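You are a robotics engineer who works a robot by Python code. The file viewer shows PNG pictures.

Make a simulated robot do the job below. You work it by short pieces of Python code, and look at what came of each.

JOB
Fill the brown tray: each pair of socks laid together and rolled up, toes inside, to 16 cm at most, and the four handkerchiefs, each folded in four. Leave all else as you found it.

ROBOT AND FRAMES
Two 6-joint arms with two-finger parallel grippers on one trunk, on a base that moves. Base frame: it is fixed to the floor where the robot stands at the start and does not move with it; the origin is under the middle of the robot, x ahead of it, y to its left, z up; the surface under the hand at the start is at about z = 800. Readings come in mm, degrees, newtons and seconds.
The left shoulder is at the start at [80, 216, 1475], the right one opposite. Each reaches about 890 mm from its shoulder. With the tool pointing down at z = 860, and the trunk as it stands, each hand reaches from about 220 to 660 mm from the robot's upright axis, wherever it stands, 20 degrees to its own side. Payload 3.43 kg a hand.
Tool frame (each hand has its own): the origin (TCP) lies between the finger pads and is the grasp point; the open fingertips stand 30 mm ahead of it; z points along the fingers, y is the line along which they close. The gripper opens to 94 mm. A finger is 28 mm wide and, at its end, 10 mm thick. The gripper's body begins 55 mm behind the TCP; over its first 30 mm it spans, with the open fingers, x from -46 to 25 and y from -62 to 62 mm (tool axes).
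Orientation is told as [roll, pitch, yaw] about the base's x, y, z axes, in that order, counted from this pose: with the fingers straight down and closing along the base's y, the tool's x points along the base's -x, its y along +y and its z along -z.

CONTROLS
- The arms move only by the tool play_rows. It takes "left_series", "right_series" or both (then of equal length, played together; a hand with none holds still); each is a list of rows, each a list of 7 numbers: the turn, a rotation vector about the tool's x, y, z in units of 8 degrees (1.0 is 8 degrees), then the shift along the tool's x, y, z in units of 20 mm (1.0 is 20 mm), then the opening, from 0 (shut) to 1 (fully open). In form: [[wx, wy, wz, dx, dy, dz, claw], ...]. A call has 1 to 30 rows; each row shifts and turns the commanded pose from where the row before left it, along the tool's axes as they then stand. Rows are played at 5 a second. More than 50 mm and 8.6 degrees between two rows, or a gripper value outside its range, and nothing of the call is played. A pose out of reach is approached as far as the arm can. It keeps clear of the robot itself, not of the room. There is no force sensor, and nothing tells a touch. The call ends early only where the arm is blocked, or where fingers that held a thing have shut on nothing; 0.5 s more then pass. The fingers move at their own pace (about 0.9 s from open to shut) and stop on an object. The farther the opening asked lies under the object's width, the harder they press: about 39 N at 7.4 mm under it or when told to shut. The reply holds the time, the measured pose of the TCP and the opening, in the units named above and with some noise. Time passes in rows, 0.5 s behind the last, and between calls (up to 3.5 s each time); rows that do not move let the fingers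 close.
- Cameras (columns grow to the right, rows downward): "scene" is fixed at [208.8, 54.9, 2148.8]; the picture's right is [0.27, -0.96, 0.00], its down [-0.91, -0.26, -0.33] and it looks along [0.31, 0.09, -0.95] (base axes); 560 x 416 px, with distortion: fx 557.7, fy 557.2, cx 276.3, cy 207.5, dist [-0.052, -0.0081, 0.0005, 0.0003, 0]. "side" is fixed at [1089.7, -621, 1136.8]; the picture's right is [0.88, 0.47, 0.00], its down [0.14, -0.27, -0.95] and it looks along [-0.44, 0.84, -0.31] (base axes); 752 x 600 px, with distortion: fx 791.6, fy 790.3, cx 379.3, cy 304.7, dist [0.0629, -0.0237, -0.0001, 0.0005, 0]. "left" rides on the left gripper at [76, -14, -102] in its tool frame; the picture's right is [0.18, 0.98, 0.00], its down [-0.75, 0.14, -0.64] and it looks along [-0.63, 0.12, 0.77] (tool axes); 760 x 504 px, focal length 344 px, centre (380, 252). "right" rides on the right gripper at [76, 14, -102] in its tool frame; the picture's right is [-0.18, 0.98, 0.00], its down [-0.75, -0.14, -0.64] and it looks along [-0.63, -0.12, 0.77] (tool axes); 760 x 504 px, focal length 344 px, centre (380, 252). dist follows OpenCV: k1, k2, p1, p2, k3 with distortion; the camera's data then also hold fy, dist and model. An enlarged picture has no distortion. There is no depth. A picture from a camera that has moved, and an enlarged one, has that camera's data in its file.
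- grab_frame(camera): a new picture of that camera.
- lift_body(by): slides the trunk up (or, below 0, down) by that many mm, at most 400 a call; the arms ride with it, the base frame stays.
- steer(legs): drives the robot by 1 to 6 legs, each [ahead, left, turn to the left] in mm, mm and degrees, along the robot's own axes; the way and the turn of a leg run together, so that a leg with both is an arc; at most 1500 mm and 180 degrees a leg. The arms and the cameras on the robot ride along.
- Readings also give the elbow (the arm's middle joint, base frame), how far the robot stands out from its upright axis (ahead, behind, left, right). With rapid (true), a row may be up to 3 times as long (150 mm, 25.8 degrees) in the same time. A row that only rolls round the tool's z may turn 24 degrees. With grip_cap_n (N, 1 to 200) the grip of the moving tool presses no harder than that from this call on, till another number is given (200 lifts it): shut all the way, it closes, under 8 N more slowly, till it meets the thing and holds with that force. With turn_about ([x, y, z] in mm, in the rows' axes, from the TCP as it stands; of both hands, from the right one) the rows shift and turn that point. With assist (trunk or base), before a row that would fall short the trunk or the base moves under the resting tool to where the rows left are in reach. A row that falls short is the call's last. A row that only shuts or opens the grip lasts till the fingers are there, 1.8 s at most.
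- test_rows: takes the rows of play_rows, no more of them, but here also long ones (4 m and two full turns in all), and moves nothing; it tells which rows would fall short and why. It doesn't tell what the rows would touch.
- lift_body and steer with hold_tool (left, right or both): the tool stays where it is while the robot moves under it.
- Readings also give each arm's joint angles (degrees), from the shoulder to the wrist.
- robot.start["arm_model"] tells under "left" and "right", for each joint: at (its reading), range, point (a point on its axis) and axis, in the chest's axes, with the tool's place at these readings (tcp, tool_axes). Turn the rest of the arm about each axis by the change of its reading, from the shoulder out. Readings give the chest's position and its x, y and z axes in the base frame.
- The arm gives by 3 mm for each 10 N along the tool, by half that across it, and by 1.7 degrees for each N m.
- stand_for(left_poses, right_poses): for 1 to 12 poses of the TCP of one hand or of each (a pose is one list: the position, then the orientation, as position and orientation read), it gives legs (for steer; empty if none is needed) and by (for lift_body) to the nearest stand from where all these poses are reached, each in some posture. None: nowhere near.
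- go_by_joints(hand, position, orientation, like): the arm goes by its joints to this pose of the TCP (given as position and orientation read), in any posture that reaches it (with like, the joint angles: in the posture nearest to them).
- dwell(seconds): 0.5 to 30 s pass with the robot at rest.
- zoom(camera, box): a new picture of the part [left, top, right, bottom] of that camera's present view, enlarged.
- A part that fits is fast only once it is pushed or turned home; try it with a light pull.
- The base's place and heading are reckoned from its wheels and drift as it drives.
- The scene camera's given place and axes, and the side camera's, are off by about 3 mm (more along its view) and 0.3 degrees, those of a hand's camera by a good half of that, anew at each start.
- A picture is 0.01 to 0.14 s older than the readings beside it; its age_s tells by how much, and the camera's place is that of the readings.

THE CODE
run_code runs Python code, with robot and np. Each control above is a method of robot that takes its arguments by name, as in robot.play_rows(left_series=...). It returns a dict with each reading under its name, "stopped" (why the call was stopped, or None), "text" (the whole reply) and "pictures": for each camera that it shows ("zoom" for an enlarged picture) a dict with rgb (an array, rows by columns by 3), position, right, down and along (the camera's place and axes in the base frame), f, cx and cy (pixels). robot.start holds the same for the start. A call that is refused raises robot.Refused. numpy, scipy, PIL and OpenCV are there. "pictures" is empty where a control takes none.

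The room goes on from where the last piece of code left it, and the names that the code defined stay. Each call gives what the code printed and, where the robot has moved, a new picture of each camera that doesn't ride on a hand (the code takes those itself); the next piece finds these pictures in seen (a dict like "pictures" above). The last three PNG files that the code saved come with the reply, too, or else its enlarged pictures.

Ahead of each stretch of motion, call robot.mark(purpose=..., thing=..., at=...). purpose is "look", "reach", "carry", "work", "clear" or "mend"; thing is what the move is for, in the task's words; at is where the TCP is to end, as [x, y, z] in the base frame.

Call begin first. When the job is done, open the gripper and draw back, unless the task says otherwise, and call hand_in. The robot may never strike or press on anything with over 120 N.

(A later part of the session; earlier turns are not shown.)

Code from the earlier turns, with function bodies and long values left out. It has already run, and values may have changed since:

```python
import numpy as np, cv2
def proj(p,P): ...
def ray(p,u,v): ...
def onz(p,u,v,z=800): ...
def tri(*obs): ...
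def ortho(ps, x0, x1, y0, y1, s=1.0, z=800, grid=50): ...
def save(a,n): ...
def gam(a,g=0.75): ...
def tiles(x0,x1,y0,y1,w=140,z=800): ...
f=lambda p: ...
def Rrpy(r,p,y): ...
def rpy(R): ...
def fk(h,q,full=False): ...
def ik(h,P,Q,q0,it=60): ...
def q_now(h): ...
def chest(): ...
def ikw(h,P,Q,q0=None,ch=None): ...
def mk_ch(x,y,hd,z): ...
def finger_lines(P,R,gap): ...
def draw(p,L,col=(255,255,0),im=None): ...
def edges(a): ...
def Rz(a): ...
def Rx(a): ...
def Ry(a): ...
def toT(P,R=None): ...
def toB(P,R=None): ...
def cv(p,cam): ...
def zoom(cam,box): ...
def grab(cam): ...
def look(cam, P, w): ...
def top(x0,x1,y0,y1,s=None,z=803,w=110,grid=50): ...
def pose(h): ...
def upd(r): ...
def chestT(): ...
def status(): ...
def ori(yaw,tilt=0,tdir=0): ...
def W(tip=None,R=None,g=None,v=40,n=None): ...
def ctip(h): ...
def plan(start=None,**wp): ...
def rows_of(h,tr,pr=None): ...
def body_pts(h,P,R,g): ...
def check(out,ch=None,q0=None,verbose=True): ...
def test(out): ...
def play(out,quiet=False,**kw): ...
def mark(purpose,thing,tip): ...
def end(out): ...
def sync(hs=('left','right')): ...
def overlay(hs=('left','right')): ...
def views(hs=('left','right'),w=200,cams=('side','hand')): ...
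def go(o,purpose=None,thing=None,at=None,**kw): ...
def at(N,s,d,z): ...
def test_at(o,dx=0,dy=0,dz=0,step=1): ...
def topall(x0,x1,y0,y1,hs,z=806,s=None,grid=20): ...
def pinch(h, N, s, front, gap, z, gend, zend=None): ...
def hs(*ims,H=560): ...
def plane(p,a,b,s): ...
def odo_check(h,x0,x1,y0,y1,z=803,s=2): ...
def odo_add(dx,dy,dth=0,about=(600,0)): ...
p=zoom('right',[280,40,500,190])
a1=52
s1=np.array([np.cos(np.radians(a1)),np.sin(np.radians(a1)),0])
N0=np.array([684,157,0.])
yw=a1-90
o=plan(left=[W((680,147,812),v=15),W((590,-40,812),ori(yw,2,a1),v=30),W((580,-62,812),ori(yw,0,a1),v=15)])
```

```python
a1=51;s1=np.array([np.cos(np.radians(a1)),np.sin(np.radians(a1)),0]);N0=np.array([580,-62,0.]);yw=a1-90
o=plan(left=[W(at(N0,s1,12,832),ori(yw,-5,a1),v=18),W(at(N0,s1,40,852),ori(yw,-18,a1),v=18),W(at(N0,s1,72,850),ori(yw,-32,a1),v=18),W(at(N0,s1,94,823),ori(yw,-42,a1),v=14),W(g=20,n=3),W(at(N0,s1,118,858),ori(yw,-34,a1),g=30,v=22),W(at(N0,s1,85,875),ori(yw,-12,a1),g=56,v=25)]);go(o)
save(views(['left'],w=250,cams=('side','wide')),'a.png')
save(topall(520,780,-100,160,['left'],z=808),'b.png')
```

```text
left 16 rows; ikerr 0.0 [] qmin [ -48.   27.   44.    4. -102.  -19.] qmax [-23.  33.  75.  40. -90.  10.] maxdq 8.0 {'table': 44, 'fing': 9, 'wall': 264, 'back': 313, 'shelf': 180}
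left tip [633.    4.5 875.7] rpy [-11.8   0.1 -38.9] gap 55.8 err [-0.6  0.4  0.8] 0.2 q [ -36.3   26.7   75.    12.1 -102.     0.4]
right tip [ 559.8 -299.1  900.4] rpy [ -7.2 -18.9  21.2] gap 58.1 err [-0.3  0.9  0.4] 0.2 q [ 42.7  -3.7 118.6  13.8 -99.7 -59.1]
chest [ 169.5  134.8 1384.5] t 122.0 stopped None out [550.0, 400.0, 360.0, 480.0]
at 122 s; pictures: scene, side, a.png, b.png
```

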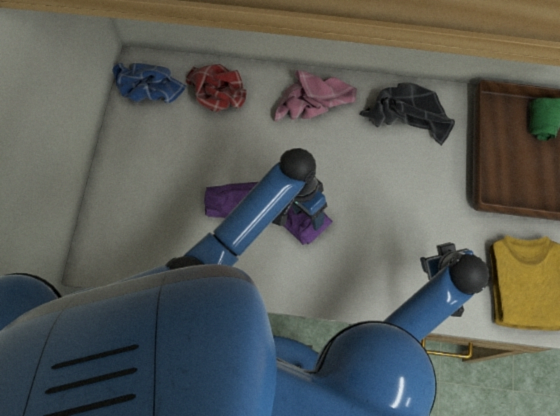

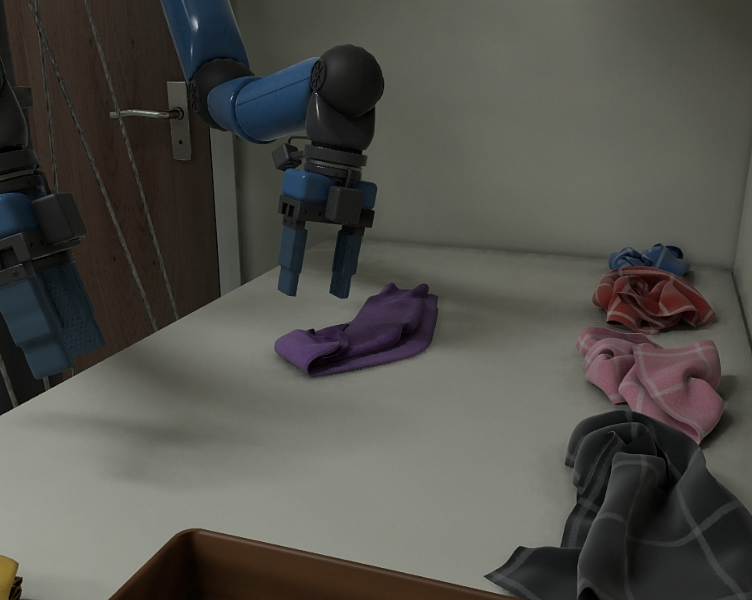

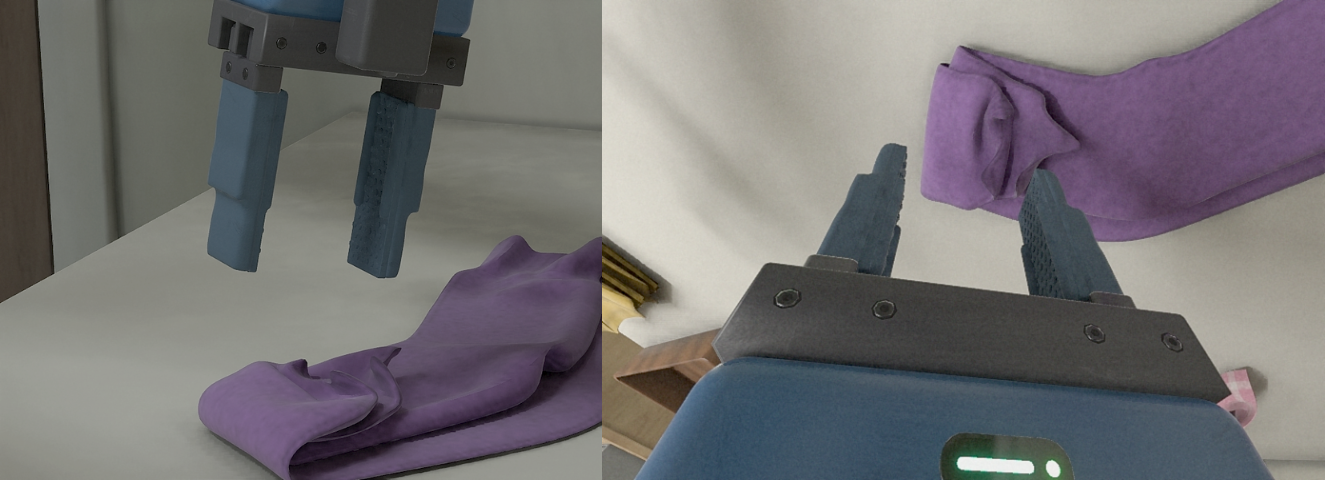

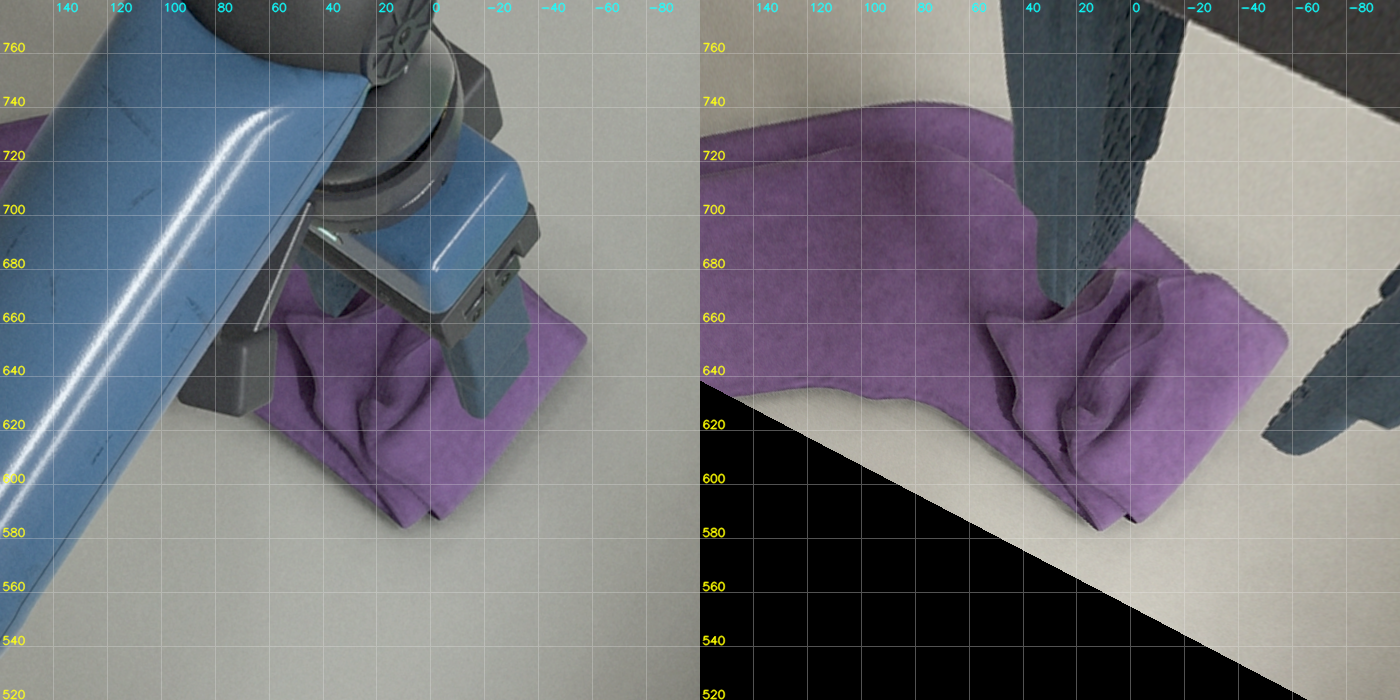

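```python
N1=np.array([617,-27,0.])
o=plan(left=[W(at(N1,s1,16,845),ori(yw,2,a1),g=52,v=25),W(at(N1,s1,11,806),ori(yw,8,a1),v=18),W(at(N1,s1,28,806),g=18,n=3),W(g=0,n=1)]);go(o,'work','purple socks',at(N1,s1,108,823))
save(views(['left']),'a.png')
o=plan(left=[W(at(N1,s1,38,836),ori(yw,-5,a1),v=18),W(at(N1,s1,68,852),ori(yw,-24,a1),v=18),W(at(N1,s1,98,833),ori(yw+2,-38,a1+6),v=14),W(at(N1,s1,108,823),ori(yw+5,-40,a1+10),v=12),W(g=22,n=3),W(at(N1,s1,130,858),ori(yw+8,-30,a1+12),g=32,v=22),W(at(N1,s1,90,880),ori(yw+8,-10,a1+10),g=60,v=25)]);check(o);test(o)
```

```text
left 8 rows; ikerr 0.0 [] qmin [-48.  28.  58.  -8. -98.   3.] qmax [-41.  30.  71.   4. -89.   9.] maxdq 7.0 {'table': 81, 'fing': 1, 'wall': 310, 'back': 398, 'shelf': 199}
left tip [634.9  -4.8 808.5] rpy [  8.   -0.5 -39.3] gap 6.6 err [0.1 0.7 2.5] 0.6 q [-45.9  28.8  60.1  -8.  -89.4   7.3]
right tip [ 560.4 -299.2  900.4] rpy [ -7.3 -18.9  21.2] gap 58.1 err [0.3 0.9 0.4] 0.2 q [ 42.7  -3.6 118.5  13.8 -99.6 -59.1]
chest [ 169.4  135.3 1384.5] t 124.4 stopped None out [510.0, 400.0, 360.0, 480.0]
left 16 rows; ikerr 0.0 [] qmin [ -42.   28.   46.   -1. -102.  -21.] qmax [-17.  33.  75.  39. -89.   4.] maxdq 9.0 {'table': 47, 'fing': 9, 'wall': 243, 'back': 292, 'shelf': 169}
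TEST: every row is in reach
at 124 s; pictures: scene, side, a.png
```

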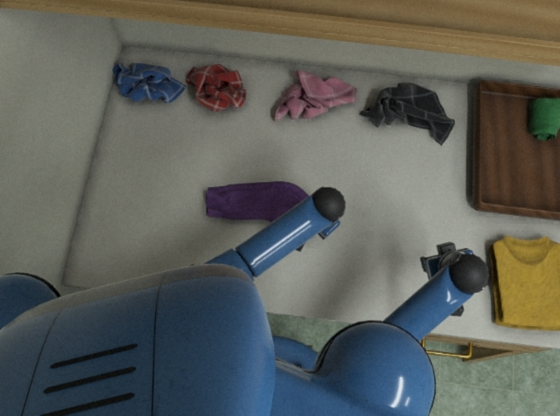

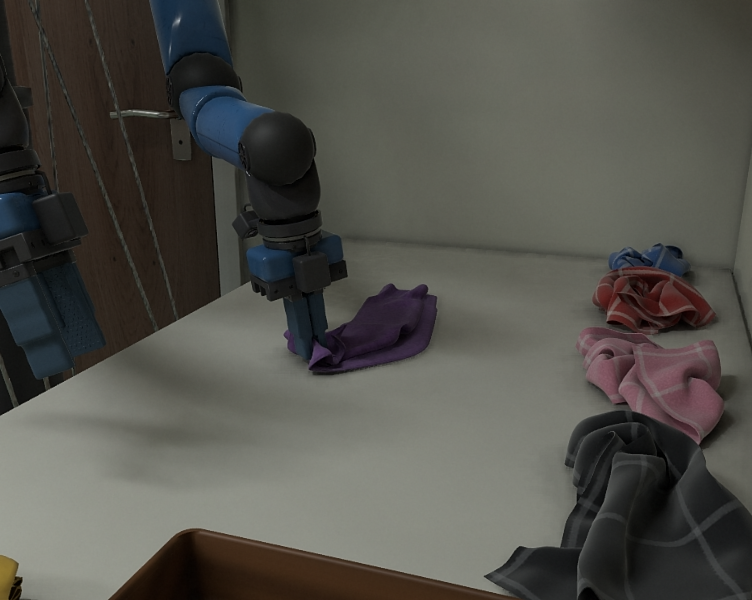

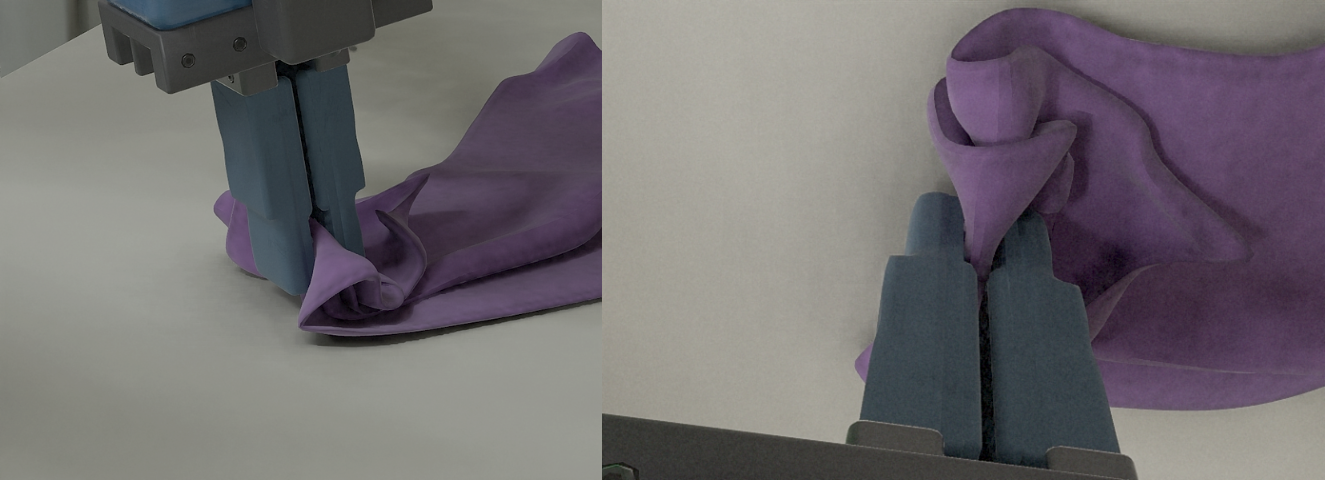

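```python
play(o)
save(views(['left'],w=250,cams=('side','wide')),'a.png')
save(topall(560,780,-40,300,['left'],z=812),'b.png')
```

```text
left tip [674.1  45.1 880.6] rpy [-10.1  -0.6 -31.1] gap 59.7 err [0.4 2.2 0.6] 0.3 q [ -30.9   27.2   75.4   10.3 -101.7    2.5]
right tip [ 561.2 -298.6  900.4] rpy [ -7.3 -18.9  21.3] gap 58.1 err [1.1 1.5 0.4] 0.3 q [ 42.7  -3.5 118.5  13.8 -99.6 -59.1]
chest [ 170.6  136.3 1384.5] t 137.9 stopped None out [580.0, 400.0, 360.0, 480.0]
at 138 s; pictures: scene, side, a.png, b.png
```

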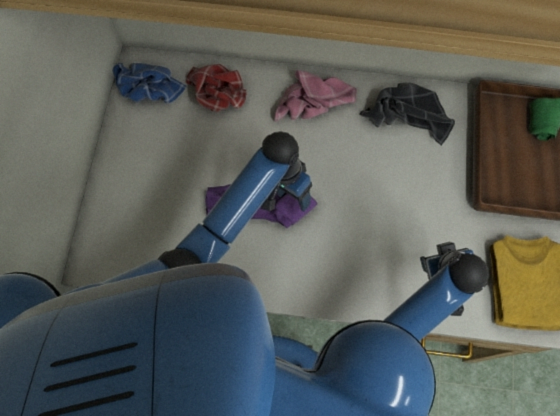

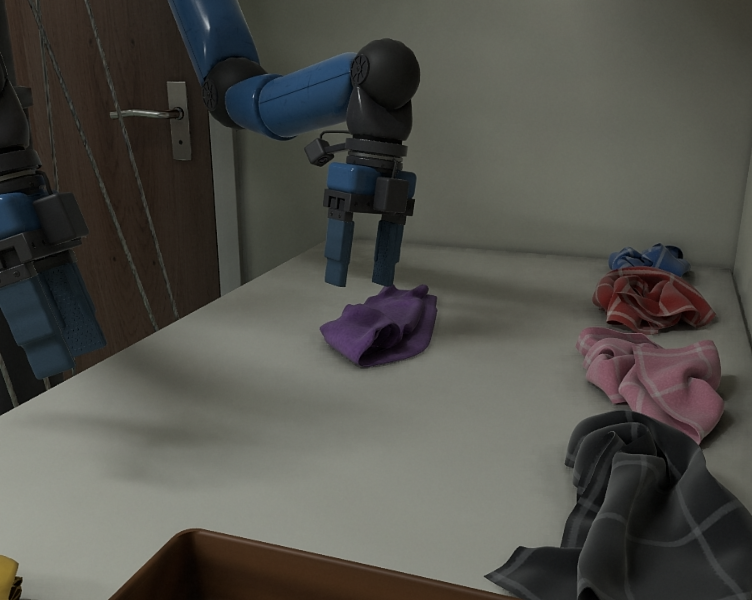

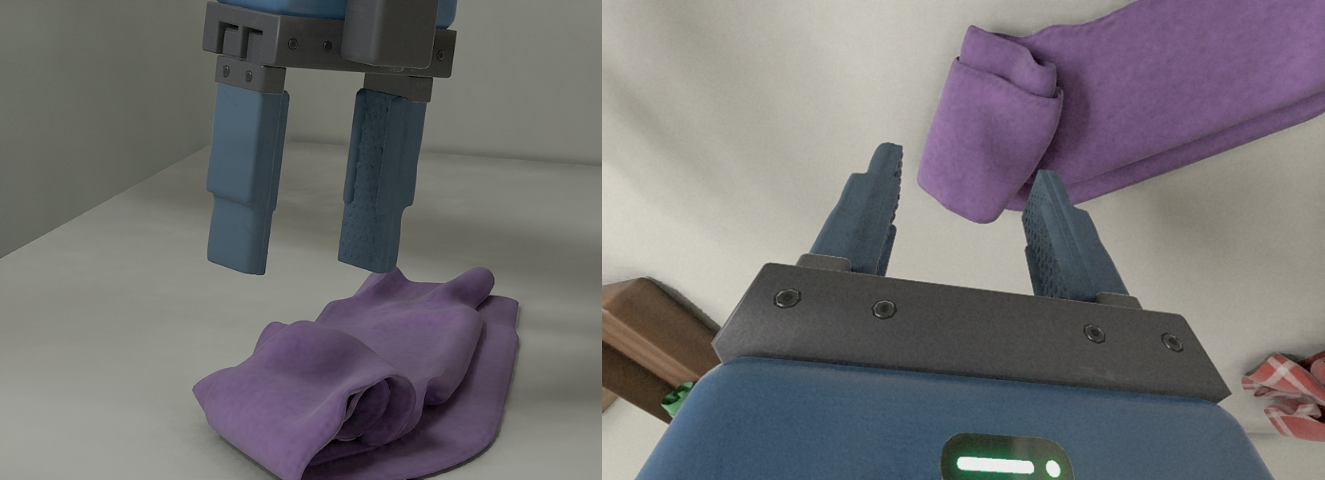

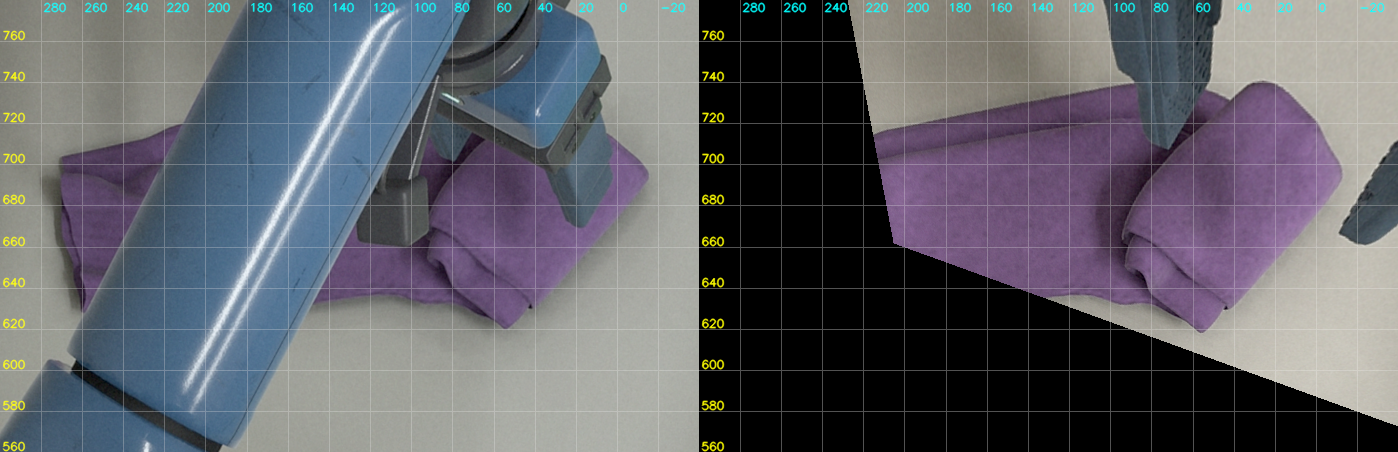

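```python
a1=49;s1=np.array([np.cos(np.radians(a1)),np.sin(np.radians(a1)),0]);yw=a1-90;N2=np.array([658,21,0.])
o=plan(left=[W(at(N2,s1,12,854),ori(yw+2,4,a1),g=54,v=25),W(at(N2,s1,8,809),ori(yw,13,a1),v=18),W(at(N2,s1,24,810),g=22,n=3),W(g=0,n=1)]);go(o,'work','purple socks',(687,123,825))
save(views(['left']),'a.png')
o=plan(left=[W((680,46,843),ori(-35,-2,55),v=18),W((690,75,862),ori(-17,-24,73),v=18),W((690,110,833),ori(3,-44,93),v=14),W((687,123,825),ori(7,-50,97),v=12),W(g=22,n=3),W((683,151,860),ori(7,-36,97),g=34,v=22),W((684,105,885),ori(2,-10,92),g=64,v=25)]);go(o)
save(views(['left'],w=250,cams=('side','wide')),'b.png')
save(topall(580,780,0,320,['left'],z=812),'c.png')
```

```text
left 9 rows; ikerr 0.0 [] qmin [ -43.   28.   59.  -13. -100.    0.] qmax [-35.  29.  73.   3. -89.   3.] maxdq 7.0 {'table': 77, 'fing': 0, 'wall': 293, 'back': 362, 'shelf': 180}
left tip [674.   40.3 812.5] rpy [ 13.2  -0.1 -41.1] gap 8.9 err [0.1 1.1 2.5] 0.2 q [-41.6  28.4  60.6 -13.2 -89.3   1.3]
right tip [ 560.4 -299.1  900.4] rpy [ -7.3 -18.9  21.2] gap 58.1 err [0.3 1.  0.4] 0.2 q [ 42.7  -3.6 118.5  13.8 -99.6 -59.1]
chest [ 169.5  135.5 1384.5] t 140.4 stopped None out [540.0, 400.0, 360.0, 480.0]
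left 19 rows; ikerr 0.0 [] qmin [ -38.   10.   64.   -6. -102.   -0.] qmax [ -6.  29.  92.  50. -77.  30.] maxdq 8.0 {'table': 32, 'fing': 10, 'wall': 188, 'back': 336, 'shelf': 165}
left tip [683.4 105.3 885.3] rpy [-10.   0.   2.] gap 64.4 err [-0.6  0.3  0.3] 0.0 q [ -24.8   20.4   86.8    9.1 -102.5   29.7]
right tip [ 560.9 -299.8  899.8] rpy [ -7.2 -18.9  21.2] gap 58.1 err [ 0.8  0.2 -0.2] 0.2 q [ 42.7  -3.6 118.5  13.8 -99.6 -59.1]
chest [ 170.3  134.2 1384.5] t 145.1 stopped None out [560.0, 400.0, 360.0, 490.0]
at 145 s; pictures: scene, side, a.png, b.png, c.png
```

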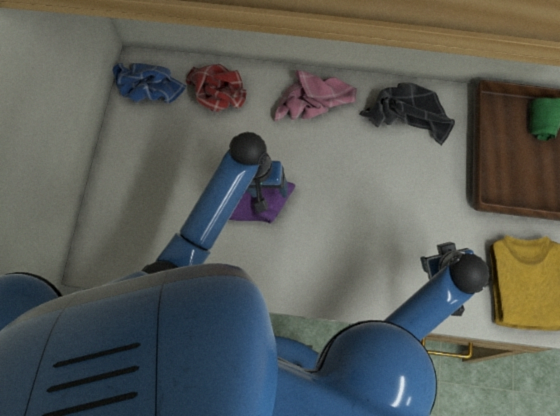

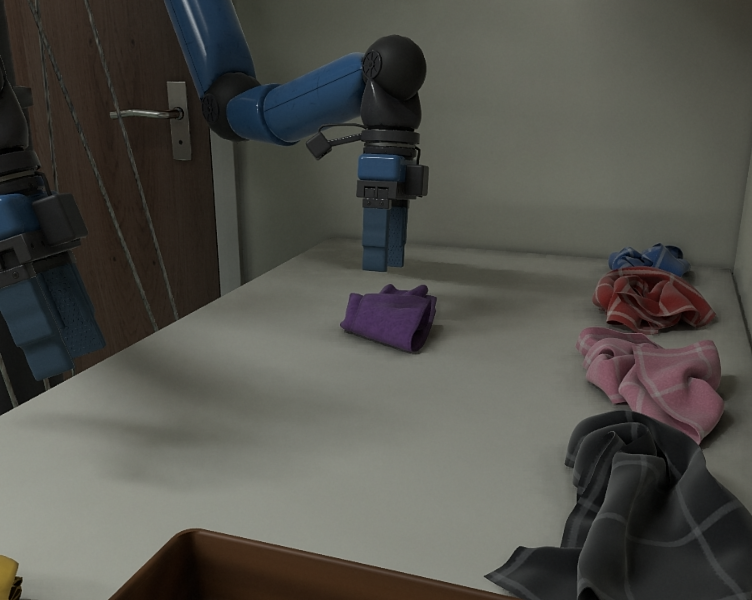

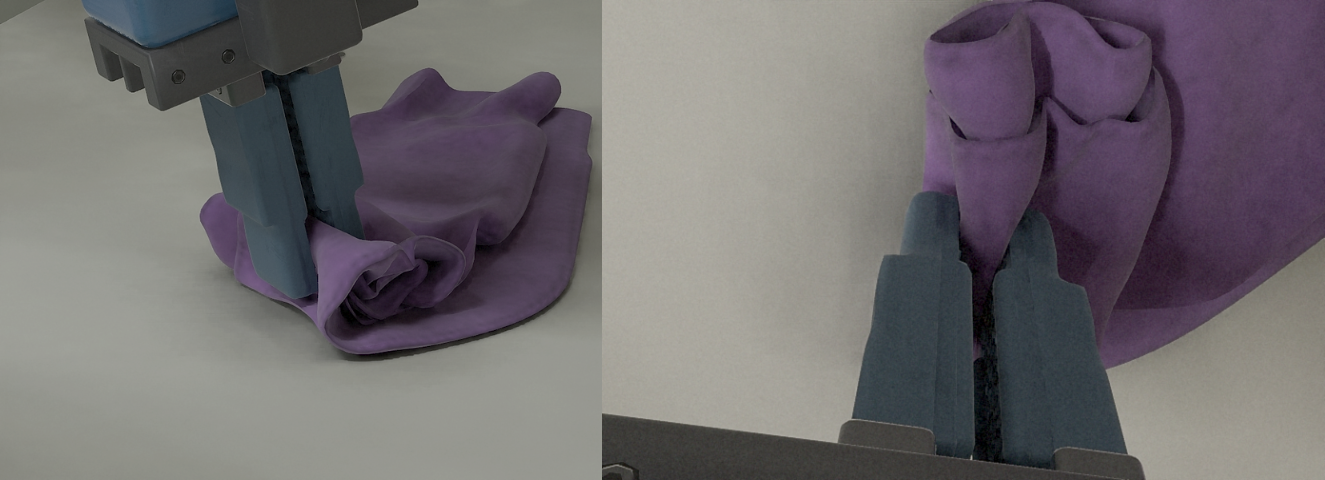

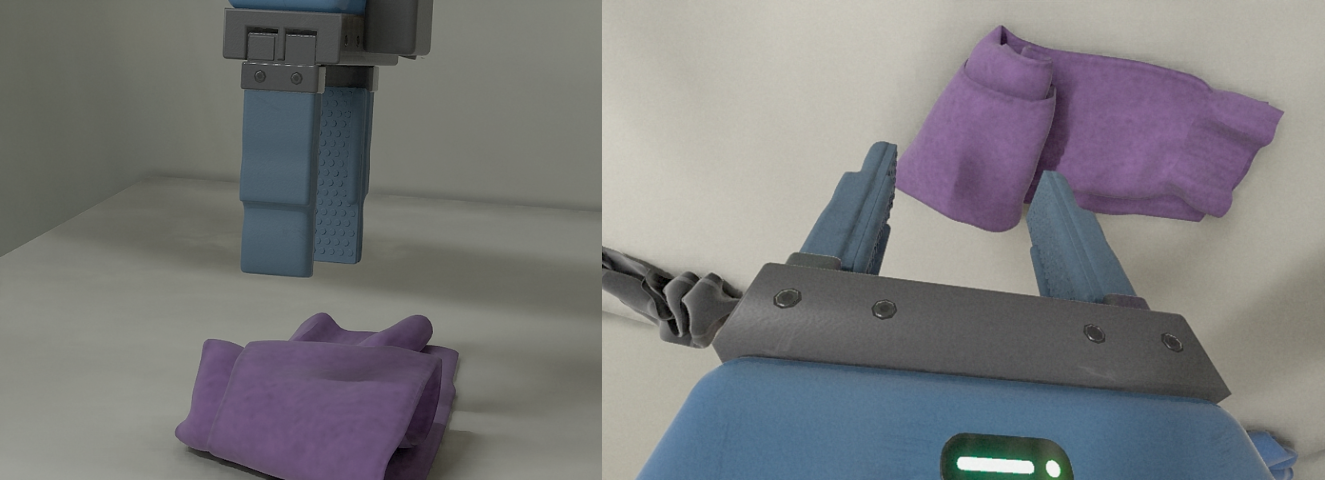

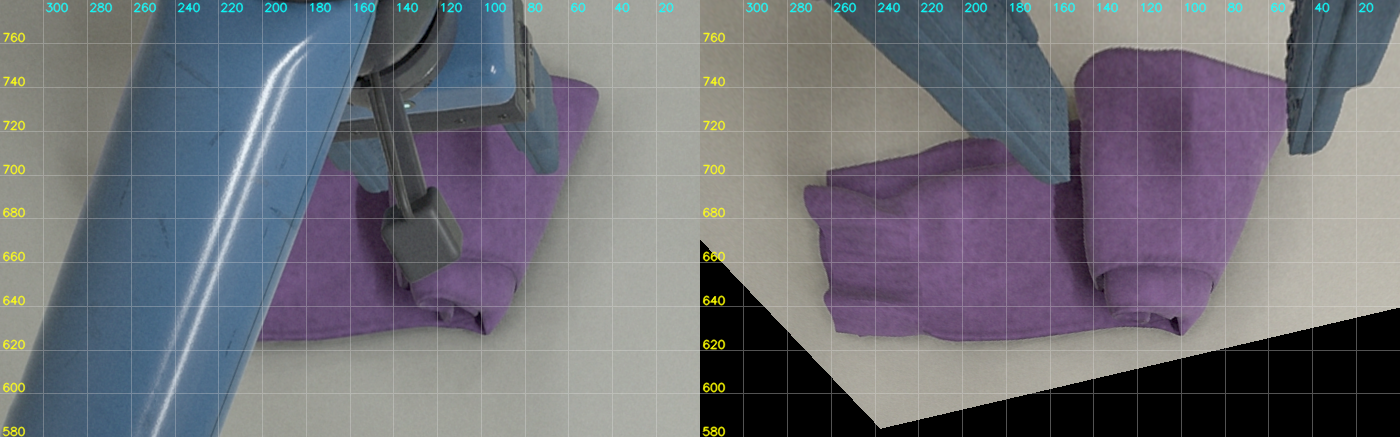

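```python
o=plan(left=[W((683,84,860),ori(-8,6,82),g=60,v=25),W((683,81,811),ori(-10,16,80),v=18),W((686,99,813),g=24,n=3.5),W(g=0,n=1)]);go(o,'work','purple socks',(672,200,828))
save(views(['left']),'a.png')
o=plan(left=[W((685,112,848),ori(-6,0,84),v=18),W((680,150,868),ori(2,-24,92),v=18),W((675,186,842),ori(9,-44,99),v=16),W((673,200,827),ori(11,-50,101),v=12),W(g=22,n=3),W((669,228,862),ori(10,-36,100),g=34,v=22),W((674,172,892),ori(5,-8,95),g=64,v=25)]);go(o)
save(views(['left'],w=250,cams=('side','wide')),'b.png')
save(topall(580,780,80,320,['left'],z=815),'c.png')
```

```text
left 10 rows; ikerr 0.0 [] qmin [ -38.   23.   55.  -14. -103.   26.] qmax [-29.  31.  81.   3. -94.  28.] maxdq 7.0 {'table': 75, 'fing': 1, 'wall': 264, 'back': 369, 'shelf': 171}
left tip [685.7  99.1 815.4] rpy [ 16.    0.  -10.2] gap 8.6 err [-0.3  0.1  2.4] 0.2 q [-36.2  29.4  59.  -14.4 -95.5  26.1]
right tip [ 560.5 -299.3  900.2] rpy [ -7.3 -18.9  21.2] gap 58.1 err [0.4 0.8 0.2] 0.2 q [ 42.7  -3.6 118.5  13.8 -99.6 -59.1]
chest [ 169.7  135.2 1384.5] t 148.4 stopped None out [560.0, 400.0, 360.0, 480.0]
left 19 rows; ikerr 0.0 [] qmin [ -33.    5.   68.   -8. -107.    3.] qmax [  4.  26.  99.  50. -83.  27.] maxdq 8.0 {'table': 34, 'fing': 11, 'wall': 159, 'back': 367, 'shelf': 159}
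left tip [673.2 172.9 892.9] rpy [-8.1  0.   5.3] gap 63.7 err [-0.8  0.9  0.9] 0.3 q [ -18.5   15.6   95.6    7.7 -107.7   26.9]
right tip [ 560.7 -299.2  900.3] rpy [ -7.3 -18.9  21.2] gap 58.1 err [0.6 0.9 0.3] 0.2 q [ 42.7  -3.6 118.5  13.8 -99.6 -59.1]
chest [ 170.   135.4 1384.5] t 152.9 stopped None out [550.0, 400.0, 360.0, 480.0]
at 153 s; pictures: scene, side, a.png, b.png, c.png
```

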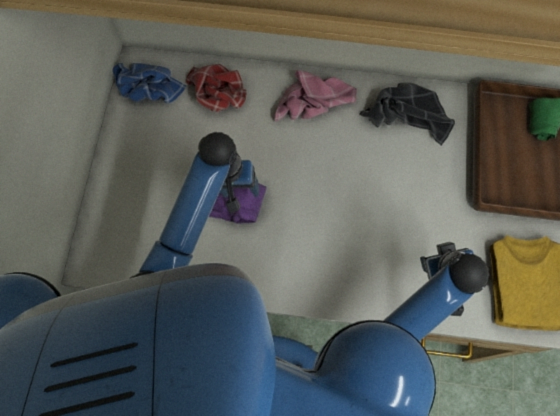

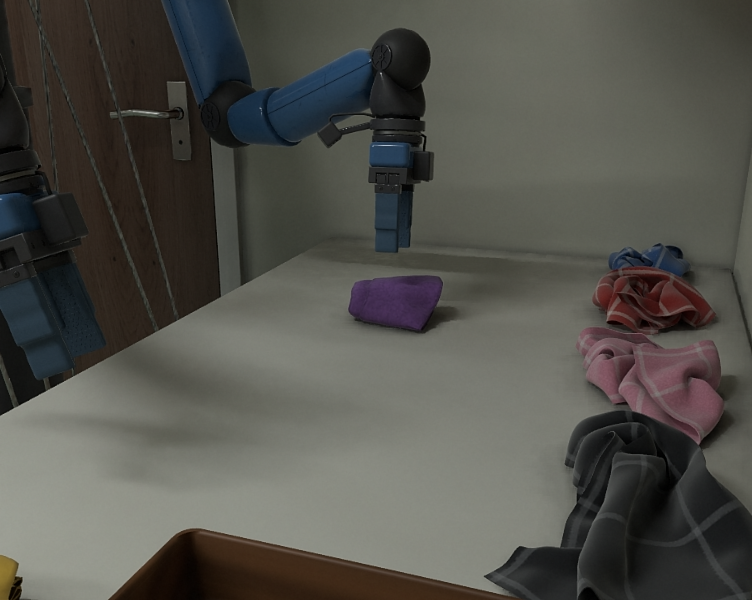

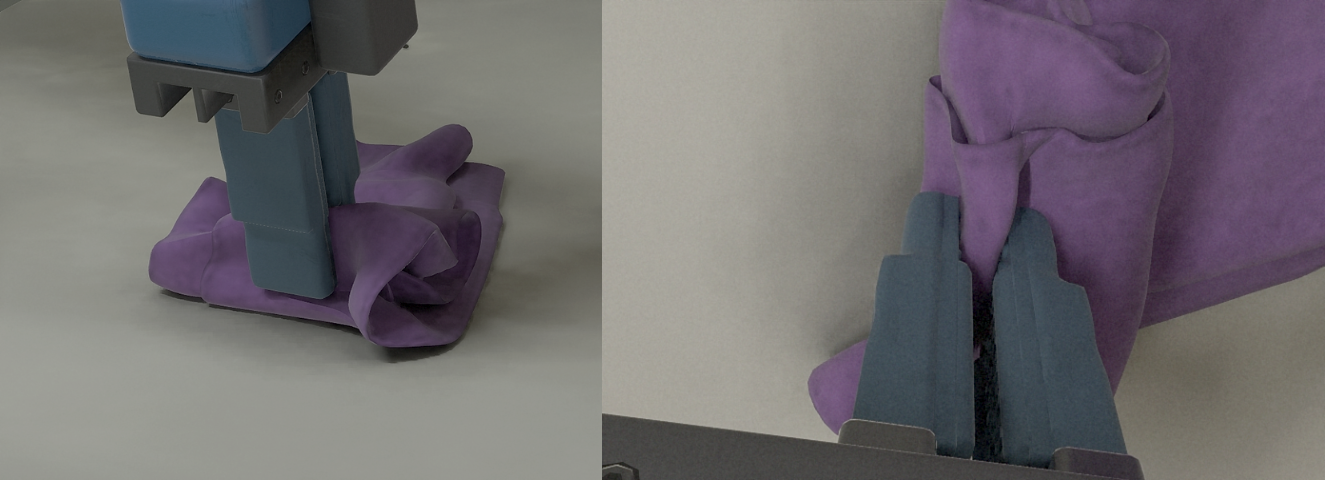

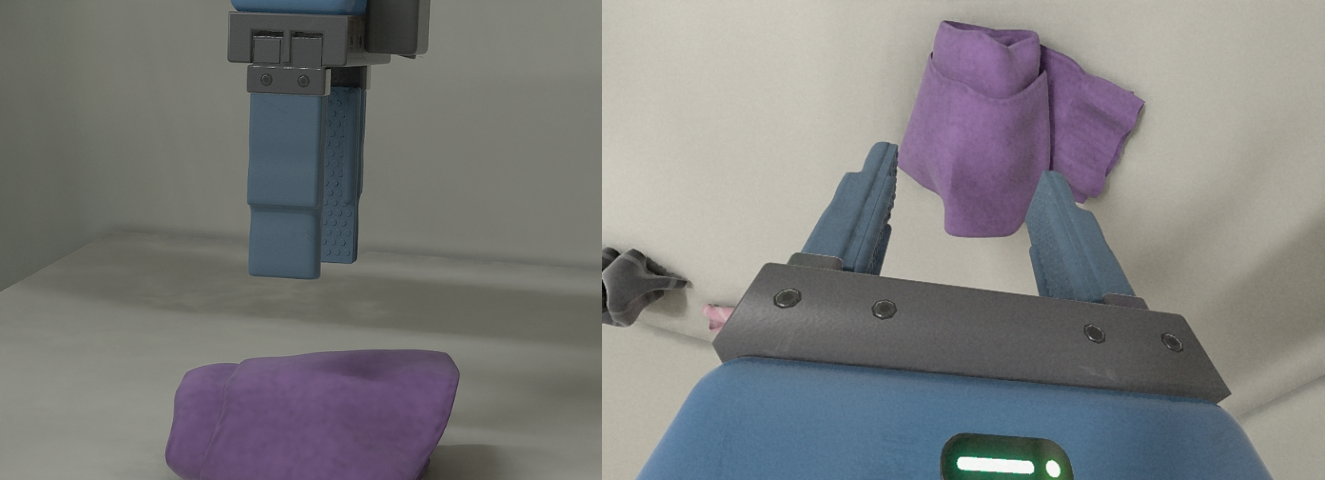

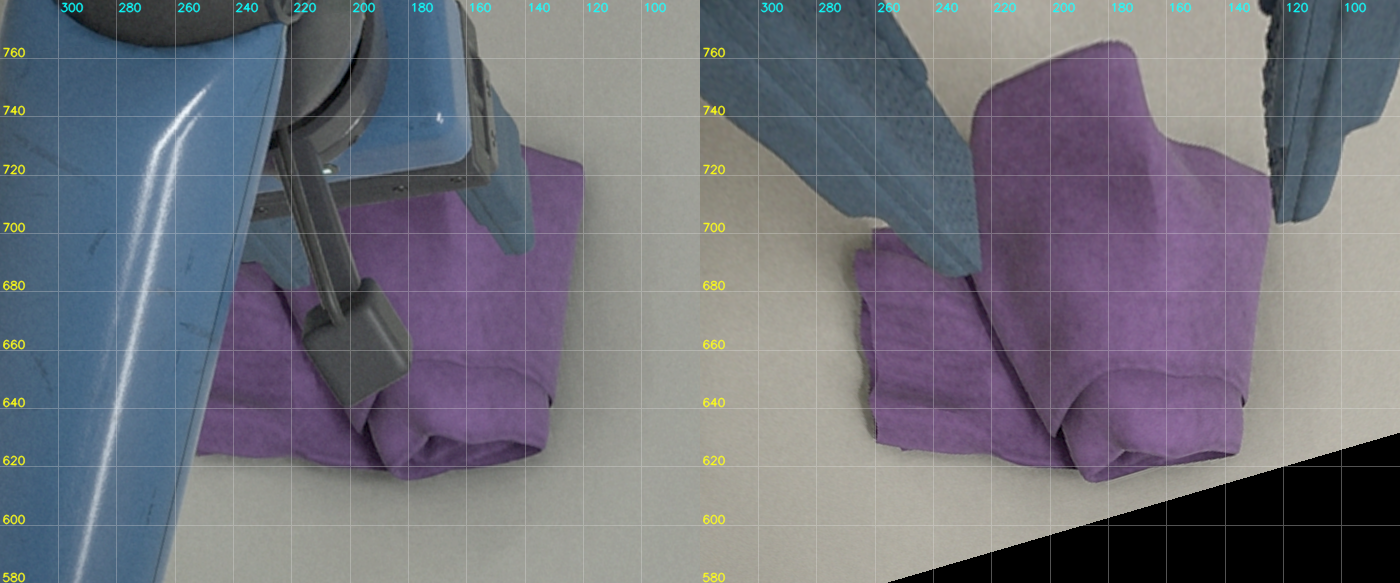

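```python
o=plan(left=[W((675,136,868),ori(-2,10,88),g=60,v=25),W((674,137,814),ori(-4,19,86),v=18),W((675,154,817),g=24,n=3.5),W(g=0,n=1)]);go(o,'work','purple socks',(664,258,832))
save(views(['left']),'a.png')
o=plan(left=[W((674,168,852),ori(-1,2,89),v=18),W((670,208,874),ori(5,-22,95),v=18),W((666,242,850),ori(9,-40,99),v=16),W((664,258,832),ori(10,-45,100),v=12),W(g=22,n=3),W((660,284,868),ori(9,-34,99),g=36,v=22),W((640,390,905),ori(5,-12,120),g=50,v=35)],
 right=[W(),W(),W((565,-280,900)),W((575,-180,900)),W((590,-80,900),ori(16,26,8),g=80),W((600,20,895),ori(14,30,10),g=94),W((605,190,890),ori(12,32,12))]);go(o)
save(views(['left','right'],w=350,cams=('side','wide')),'b.png')
save(topall(580,780,140,360,['left','right'],z=815,s=2.4),'c.png')
```

```text
left 10 rows; ikerr 0.0 [] qmin [ -34.   19.   64.  -17. -108.   27.] qmax [ -25.   25.   89.    0. -100.   29.] maxdq 7.0 {'table': 74, 'fing': 2, 'wall': 241, 'back': 378, 'shelf': 165}
left tip [674.6 155.  818.1] rpy [19.   0.1 -3.9] gap 7.9 err [-0.4  1.   1.1] 0.1 q [ -32.5   23.8   67.9  -16.8 -100.9   27.2]
right tip [ 560.6 -299.3  900.3] rpy [ -7.3 -18.9  21.2] gap 58.1 err [0.5 0.8 0.3] 0.2 q [ 42.7  -3.5 118.5  13.8 -99.6 -59.1]
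chest [ 169.7  135.2 1384.5] t 155.7 stopped None out [550.0, 400.0, 360.0, 480.0]
left 21 rows; ikerr 0.0 [] qmin [ -29.    6.   77.  -10. -112.   -3.] qmax [ 13.  21. 111.  45. -91.  25.] maxdq 8.0 {'table': 48, 'fing': 17, 'wall': 103, 'back': 378, 'shelf': 169}
right 21 rows; ikerr 0.0 [] qmin [ -47.  -17.  110.  -17. -100.  -59.] qmax [ 43.  -1. 128.  14. -80.  32.] maxdq 9.0 {'table': 138, 'fing': 83, 'wall': 342, 'back': 481, 'shelf': 255}
 hands apart 96
left tip [639.1 391.  905.7] rpy [-10.9  -5.    5.4] gap 49.5 err [-0.9  1.   0.7] 0.1 q [  13.5    5.5  110.9   12.4 -112.4   -2.8]
right tip [605.2 191.4 889.2] rpy [ -0.2 -32.1  11.9] gap 94.1 err [ 0.1  1.5 -0.8] 0.3 q [-47.   -1.3 110.  -17.9 -81.9  32.9]
chest [ 169.8  135.1 1384.5] t 160.6 stopped None out [500.0, 400.0, 360.0, 340.0]
at 161 s; pictures: scene, side, a.png, b.png, c.png
```

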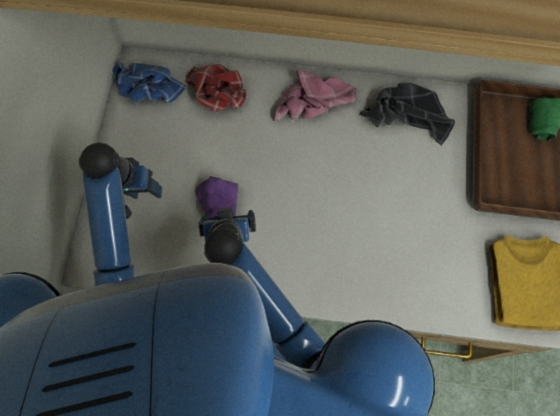

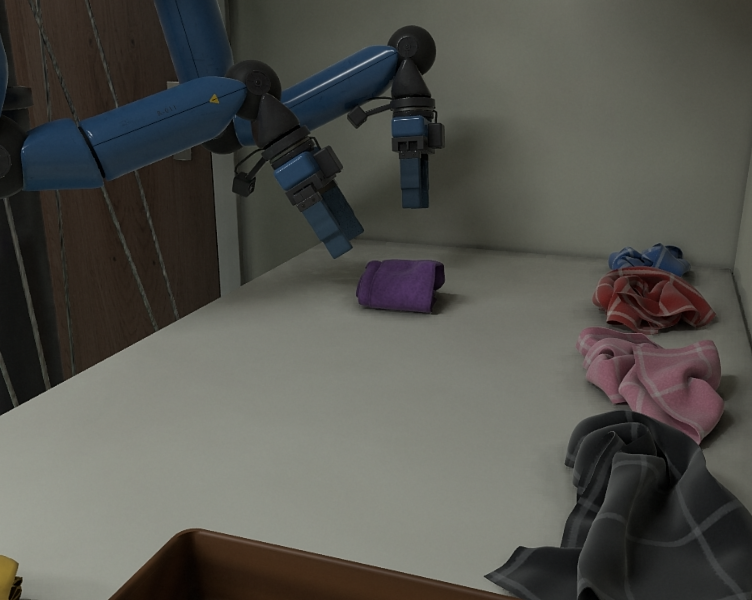

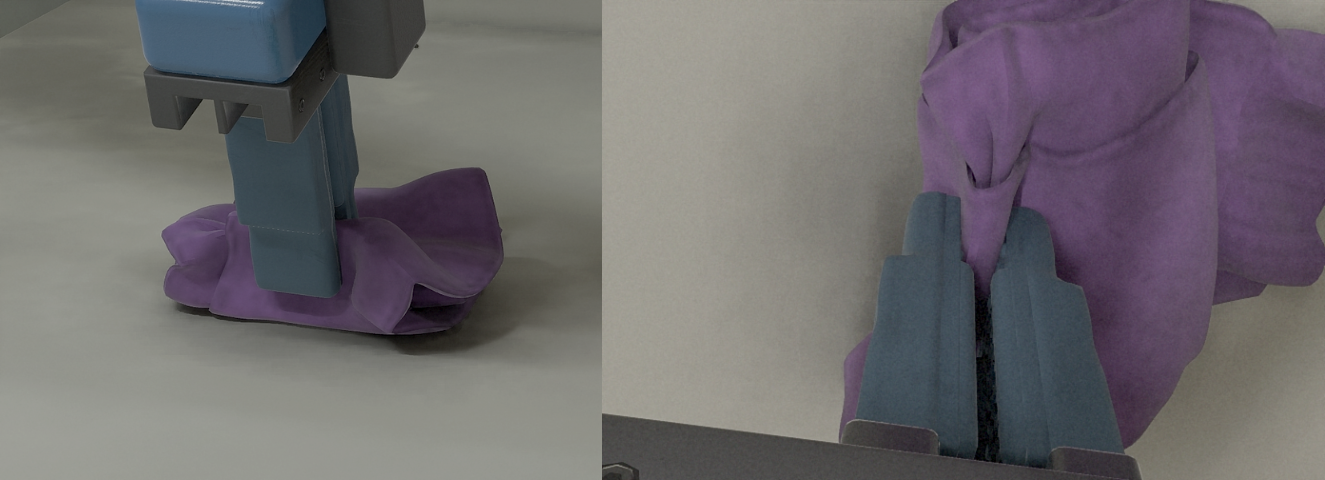

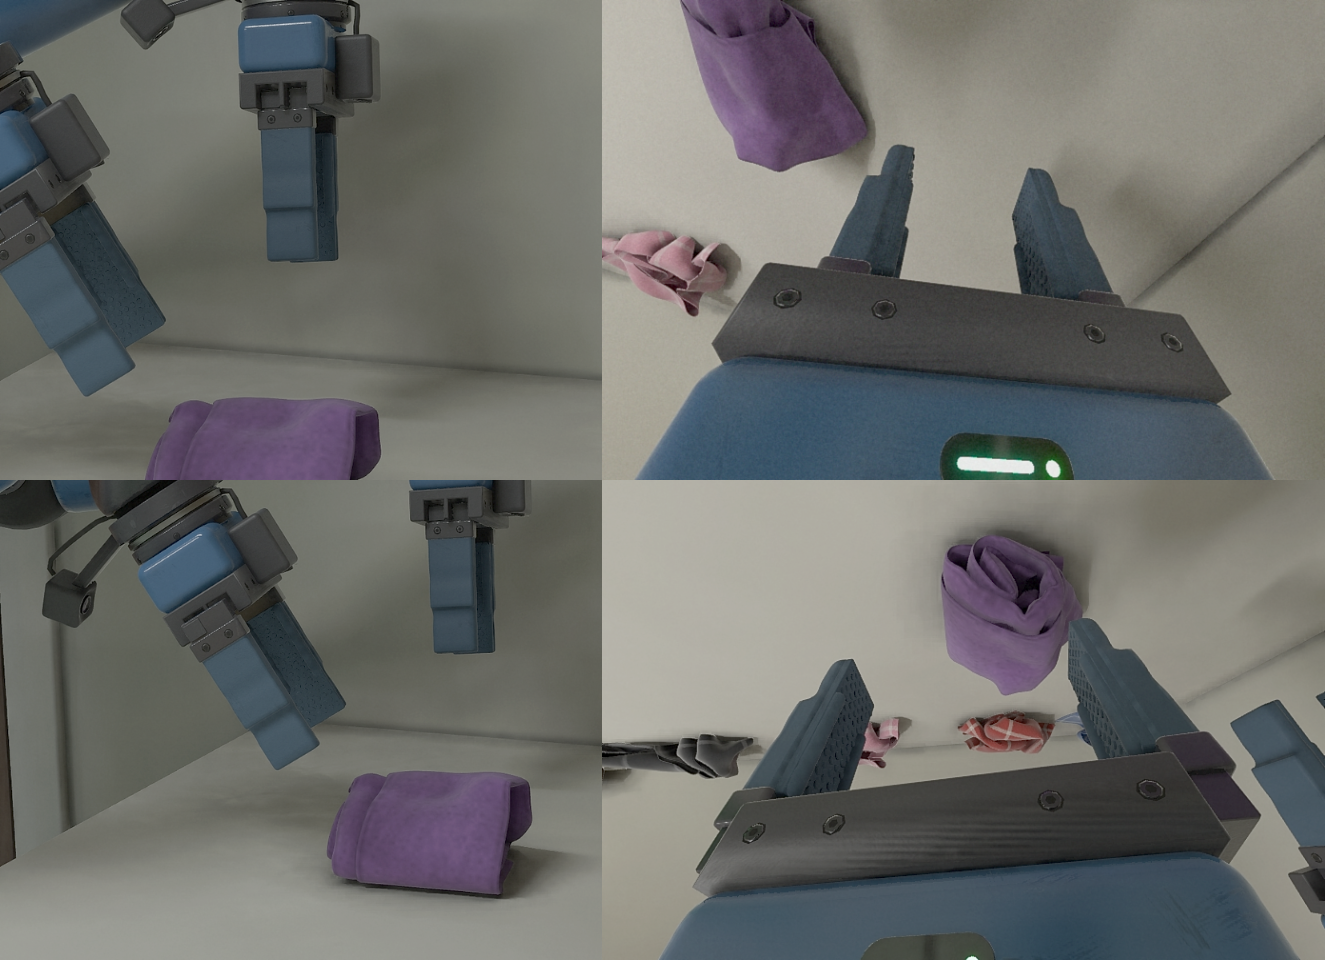

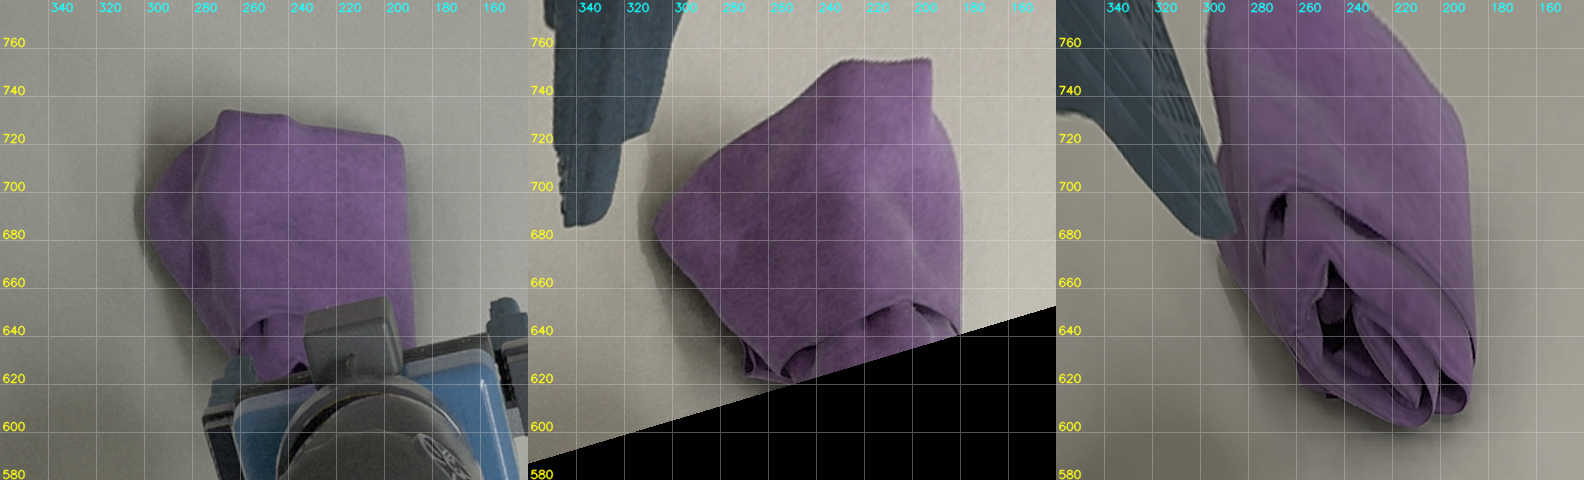

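```python
Rg=ori(10,38,10)
o=plan(right=[W((622,228,862),ori(10,36,10),v=25),W((666,236,809),Rg,v=16),W(g=26,n=4)]);go(o,'reach','purple sock roll')
save(views(['right'],w=250,cams=('side','hand')),'a.png')
```

```text
right 11 rows; ikerr 0.0 [] qmin [-51.   1.  83. -25. -78.  37.] qmax [-47.   8. 105. -20. -61.  43.] maxdq 5.0 {'table': 41, 'fing': 1, 'wall': 297, 'back': 423, 'shelf': 297}
!! clock: 166.2
left_position: [575.7, 482.5, 934.8]
left_orientation: [-10.9, -5.0, 14.0]
left_finger_gap: 49.5
left_joint angles: [13.4, 5.5, 0.0, 110.9, 12.4, -112.4, -2.8]
left_elbow: [269.0, 406.0, 1028.0]
right_position: [611.0, 323.4, 833.0]
right_orientation: [0.0, -38.1, 18.6]
right_finger_gap: 27.4
right_joint angles: [-47.3, 7.5, 0.0, 82.7, -25.0, -60.5, 43.3]
right_elbow: [310.0, 22.0, 1030.0]
right joints allow a turn about the tool's z of: [130.0, -210.0]
trunk travel left (down, up): [-716.0, 124.0]
robot x, y, heading: [153.9, 153.9, 8.4]
stands out: [510.0, 400.0, 360.0, 340.0]
chest position: [153.1, 155.4, 1384.5]
chest axes: [[0.9904, 0.1384, -0.0001], [-0.1384, 0.9904, 0.0], [0.0001, 0.0001, 1.0]]
stopped in row 11 (right hand): the held thing left the tool; the commanded pose is now the measured one
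left tip [639.3 391.2 905.5] rpy [-10.9  -5.    5.5] gap 49.5 err [-0.7  1.2  0.5] 0.0 q [  13.4    5.5  110.9   12.4 -112.4   -2.8]
right tip [665.8 237.3 809.4] rpy [  0.  -38.1  10.1] gap 27.4 err [-0.2  1.2  0.4] 0.1 q [-47.3   7.5  82.7 -25.  -60.5  43.3]
chest [ 169.9  135.6 1384.5] t 166.2 stopped stopped in row 11 (right hand): the held thing left the tool; the commanded pose is now the measured one out [510.0, 400.0, 360.0, 340.0]
Traceback (most recent call last):
  File "code53", line 3, in <module>
    o=plan(right=[W((622,228,862),ori(10,36,10),v=25),W((666,236,809),Rg,v=16),W(g=26,n=4)]);go(o,'reach','purple sock roll')
                                                                                             ~~^^^^^^^^^^^^^^^^^^^^^^^^^^^^^^
  File "code13", line 9, in go
    return play(o,**kw)
  File "code8", line 77, in play
    print('!!',r['text'][:900]);status();raise RuntimeError('stopped')
                                         ^^^^^^^^^^^^^^^^^^^^^^^^^^^^^
RuntimeError: stopped
at 166 s; pictures: scene, side
```

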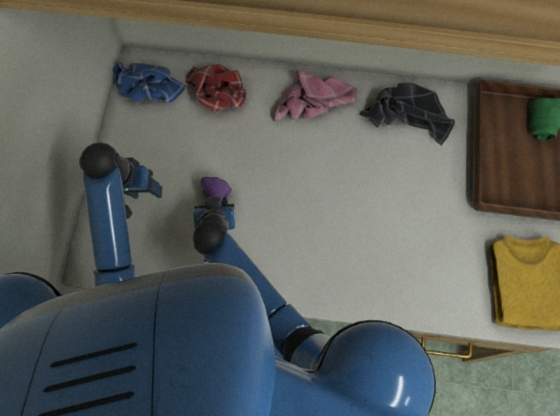

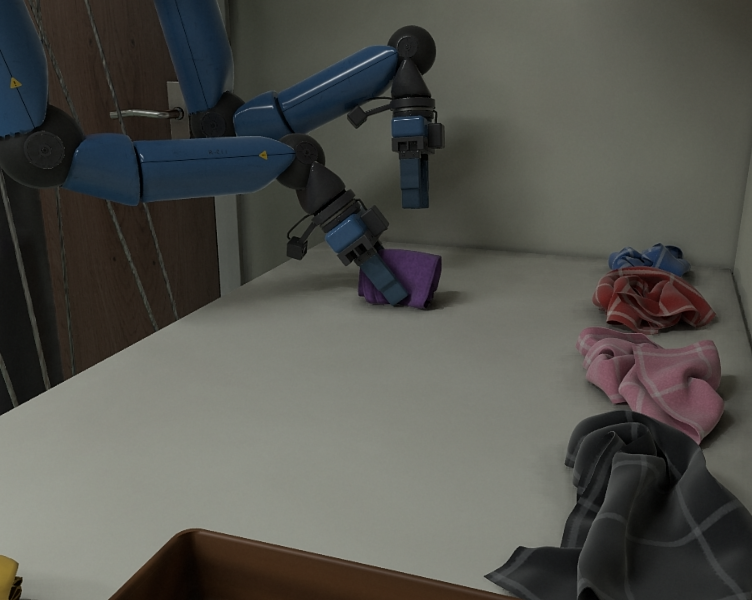

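```python
sync(['right'])
save(views(['right'],w=220,cams=('side','hand','scene')),'a.png')
```

```text
at 166 s; pictures: a.png
```

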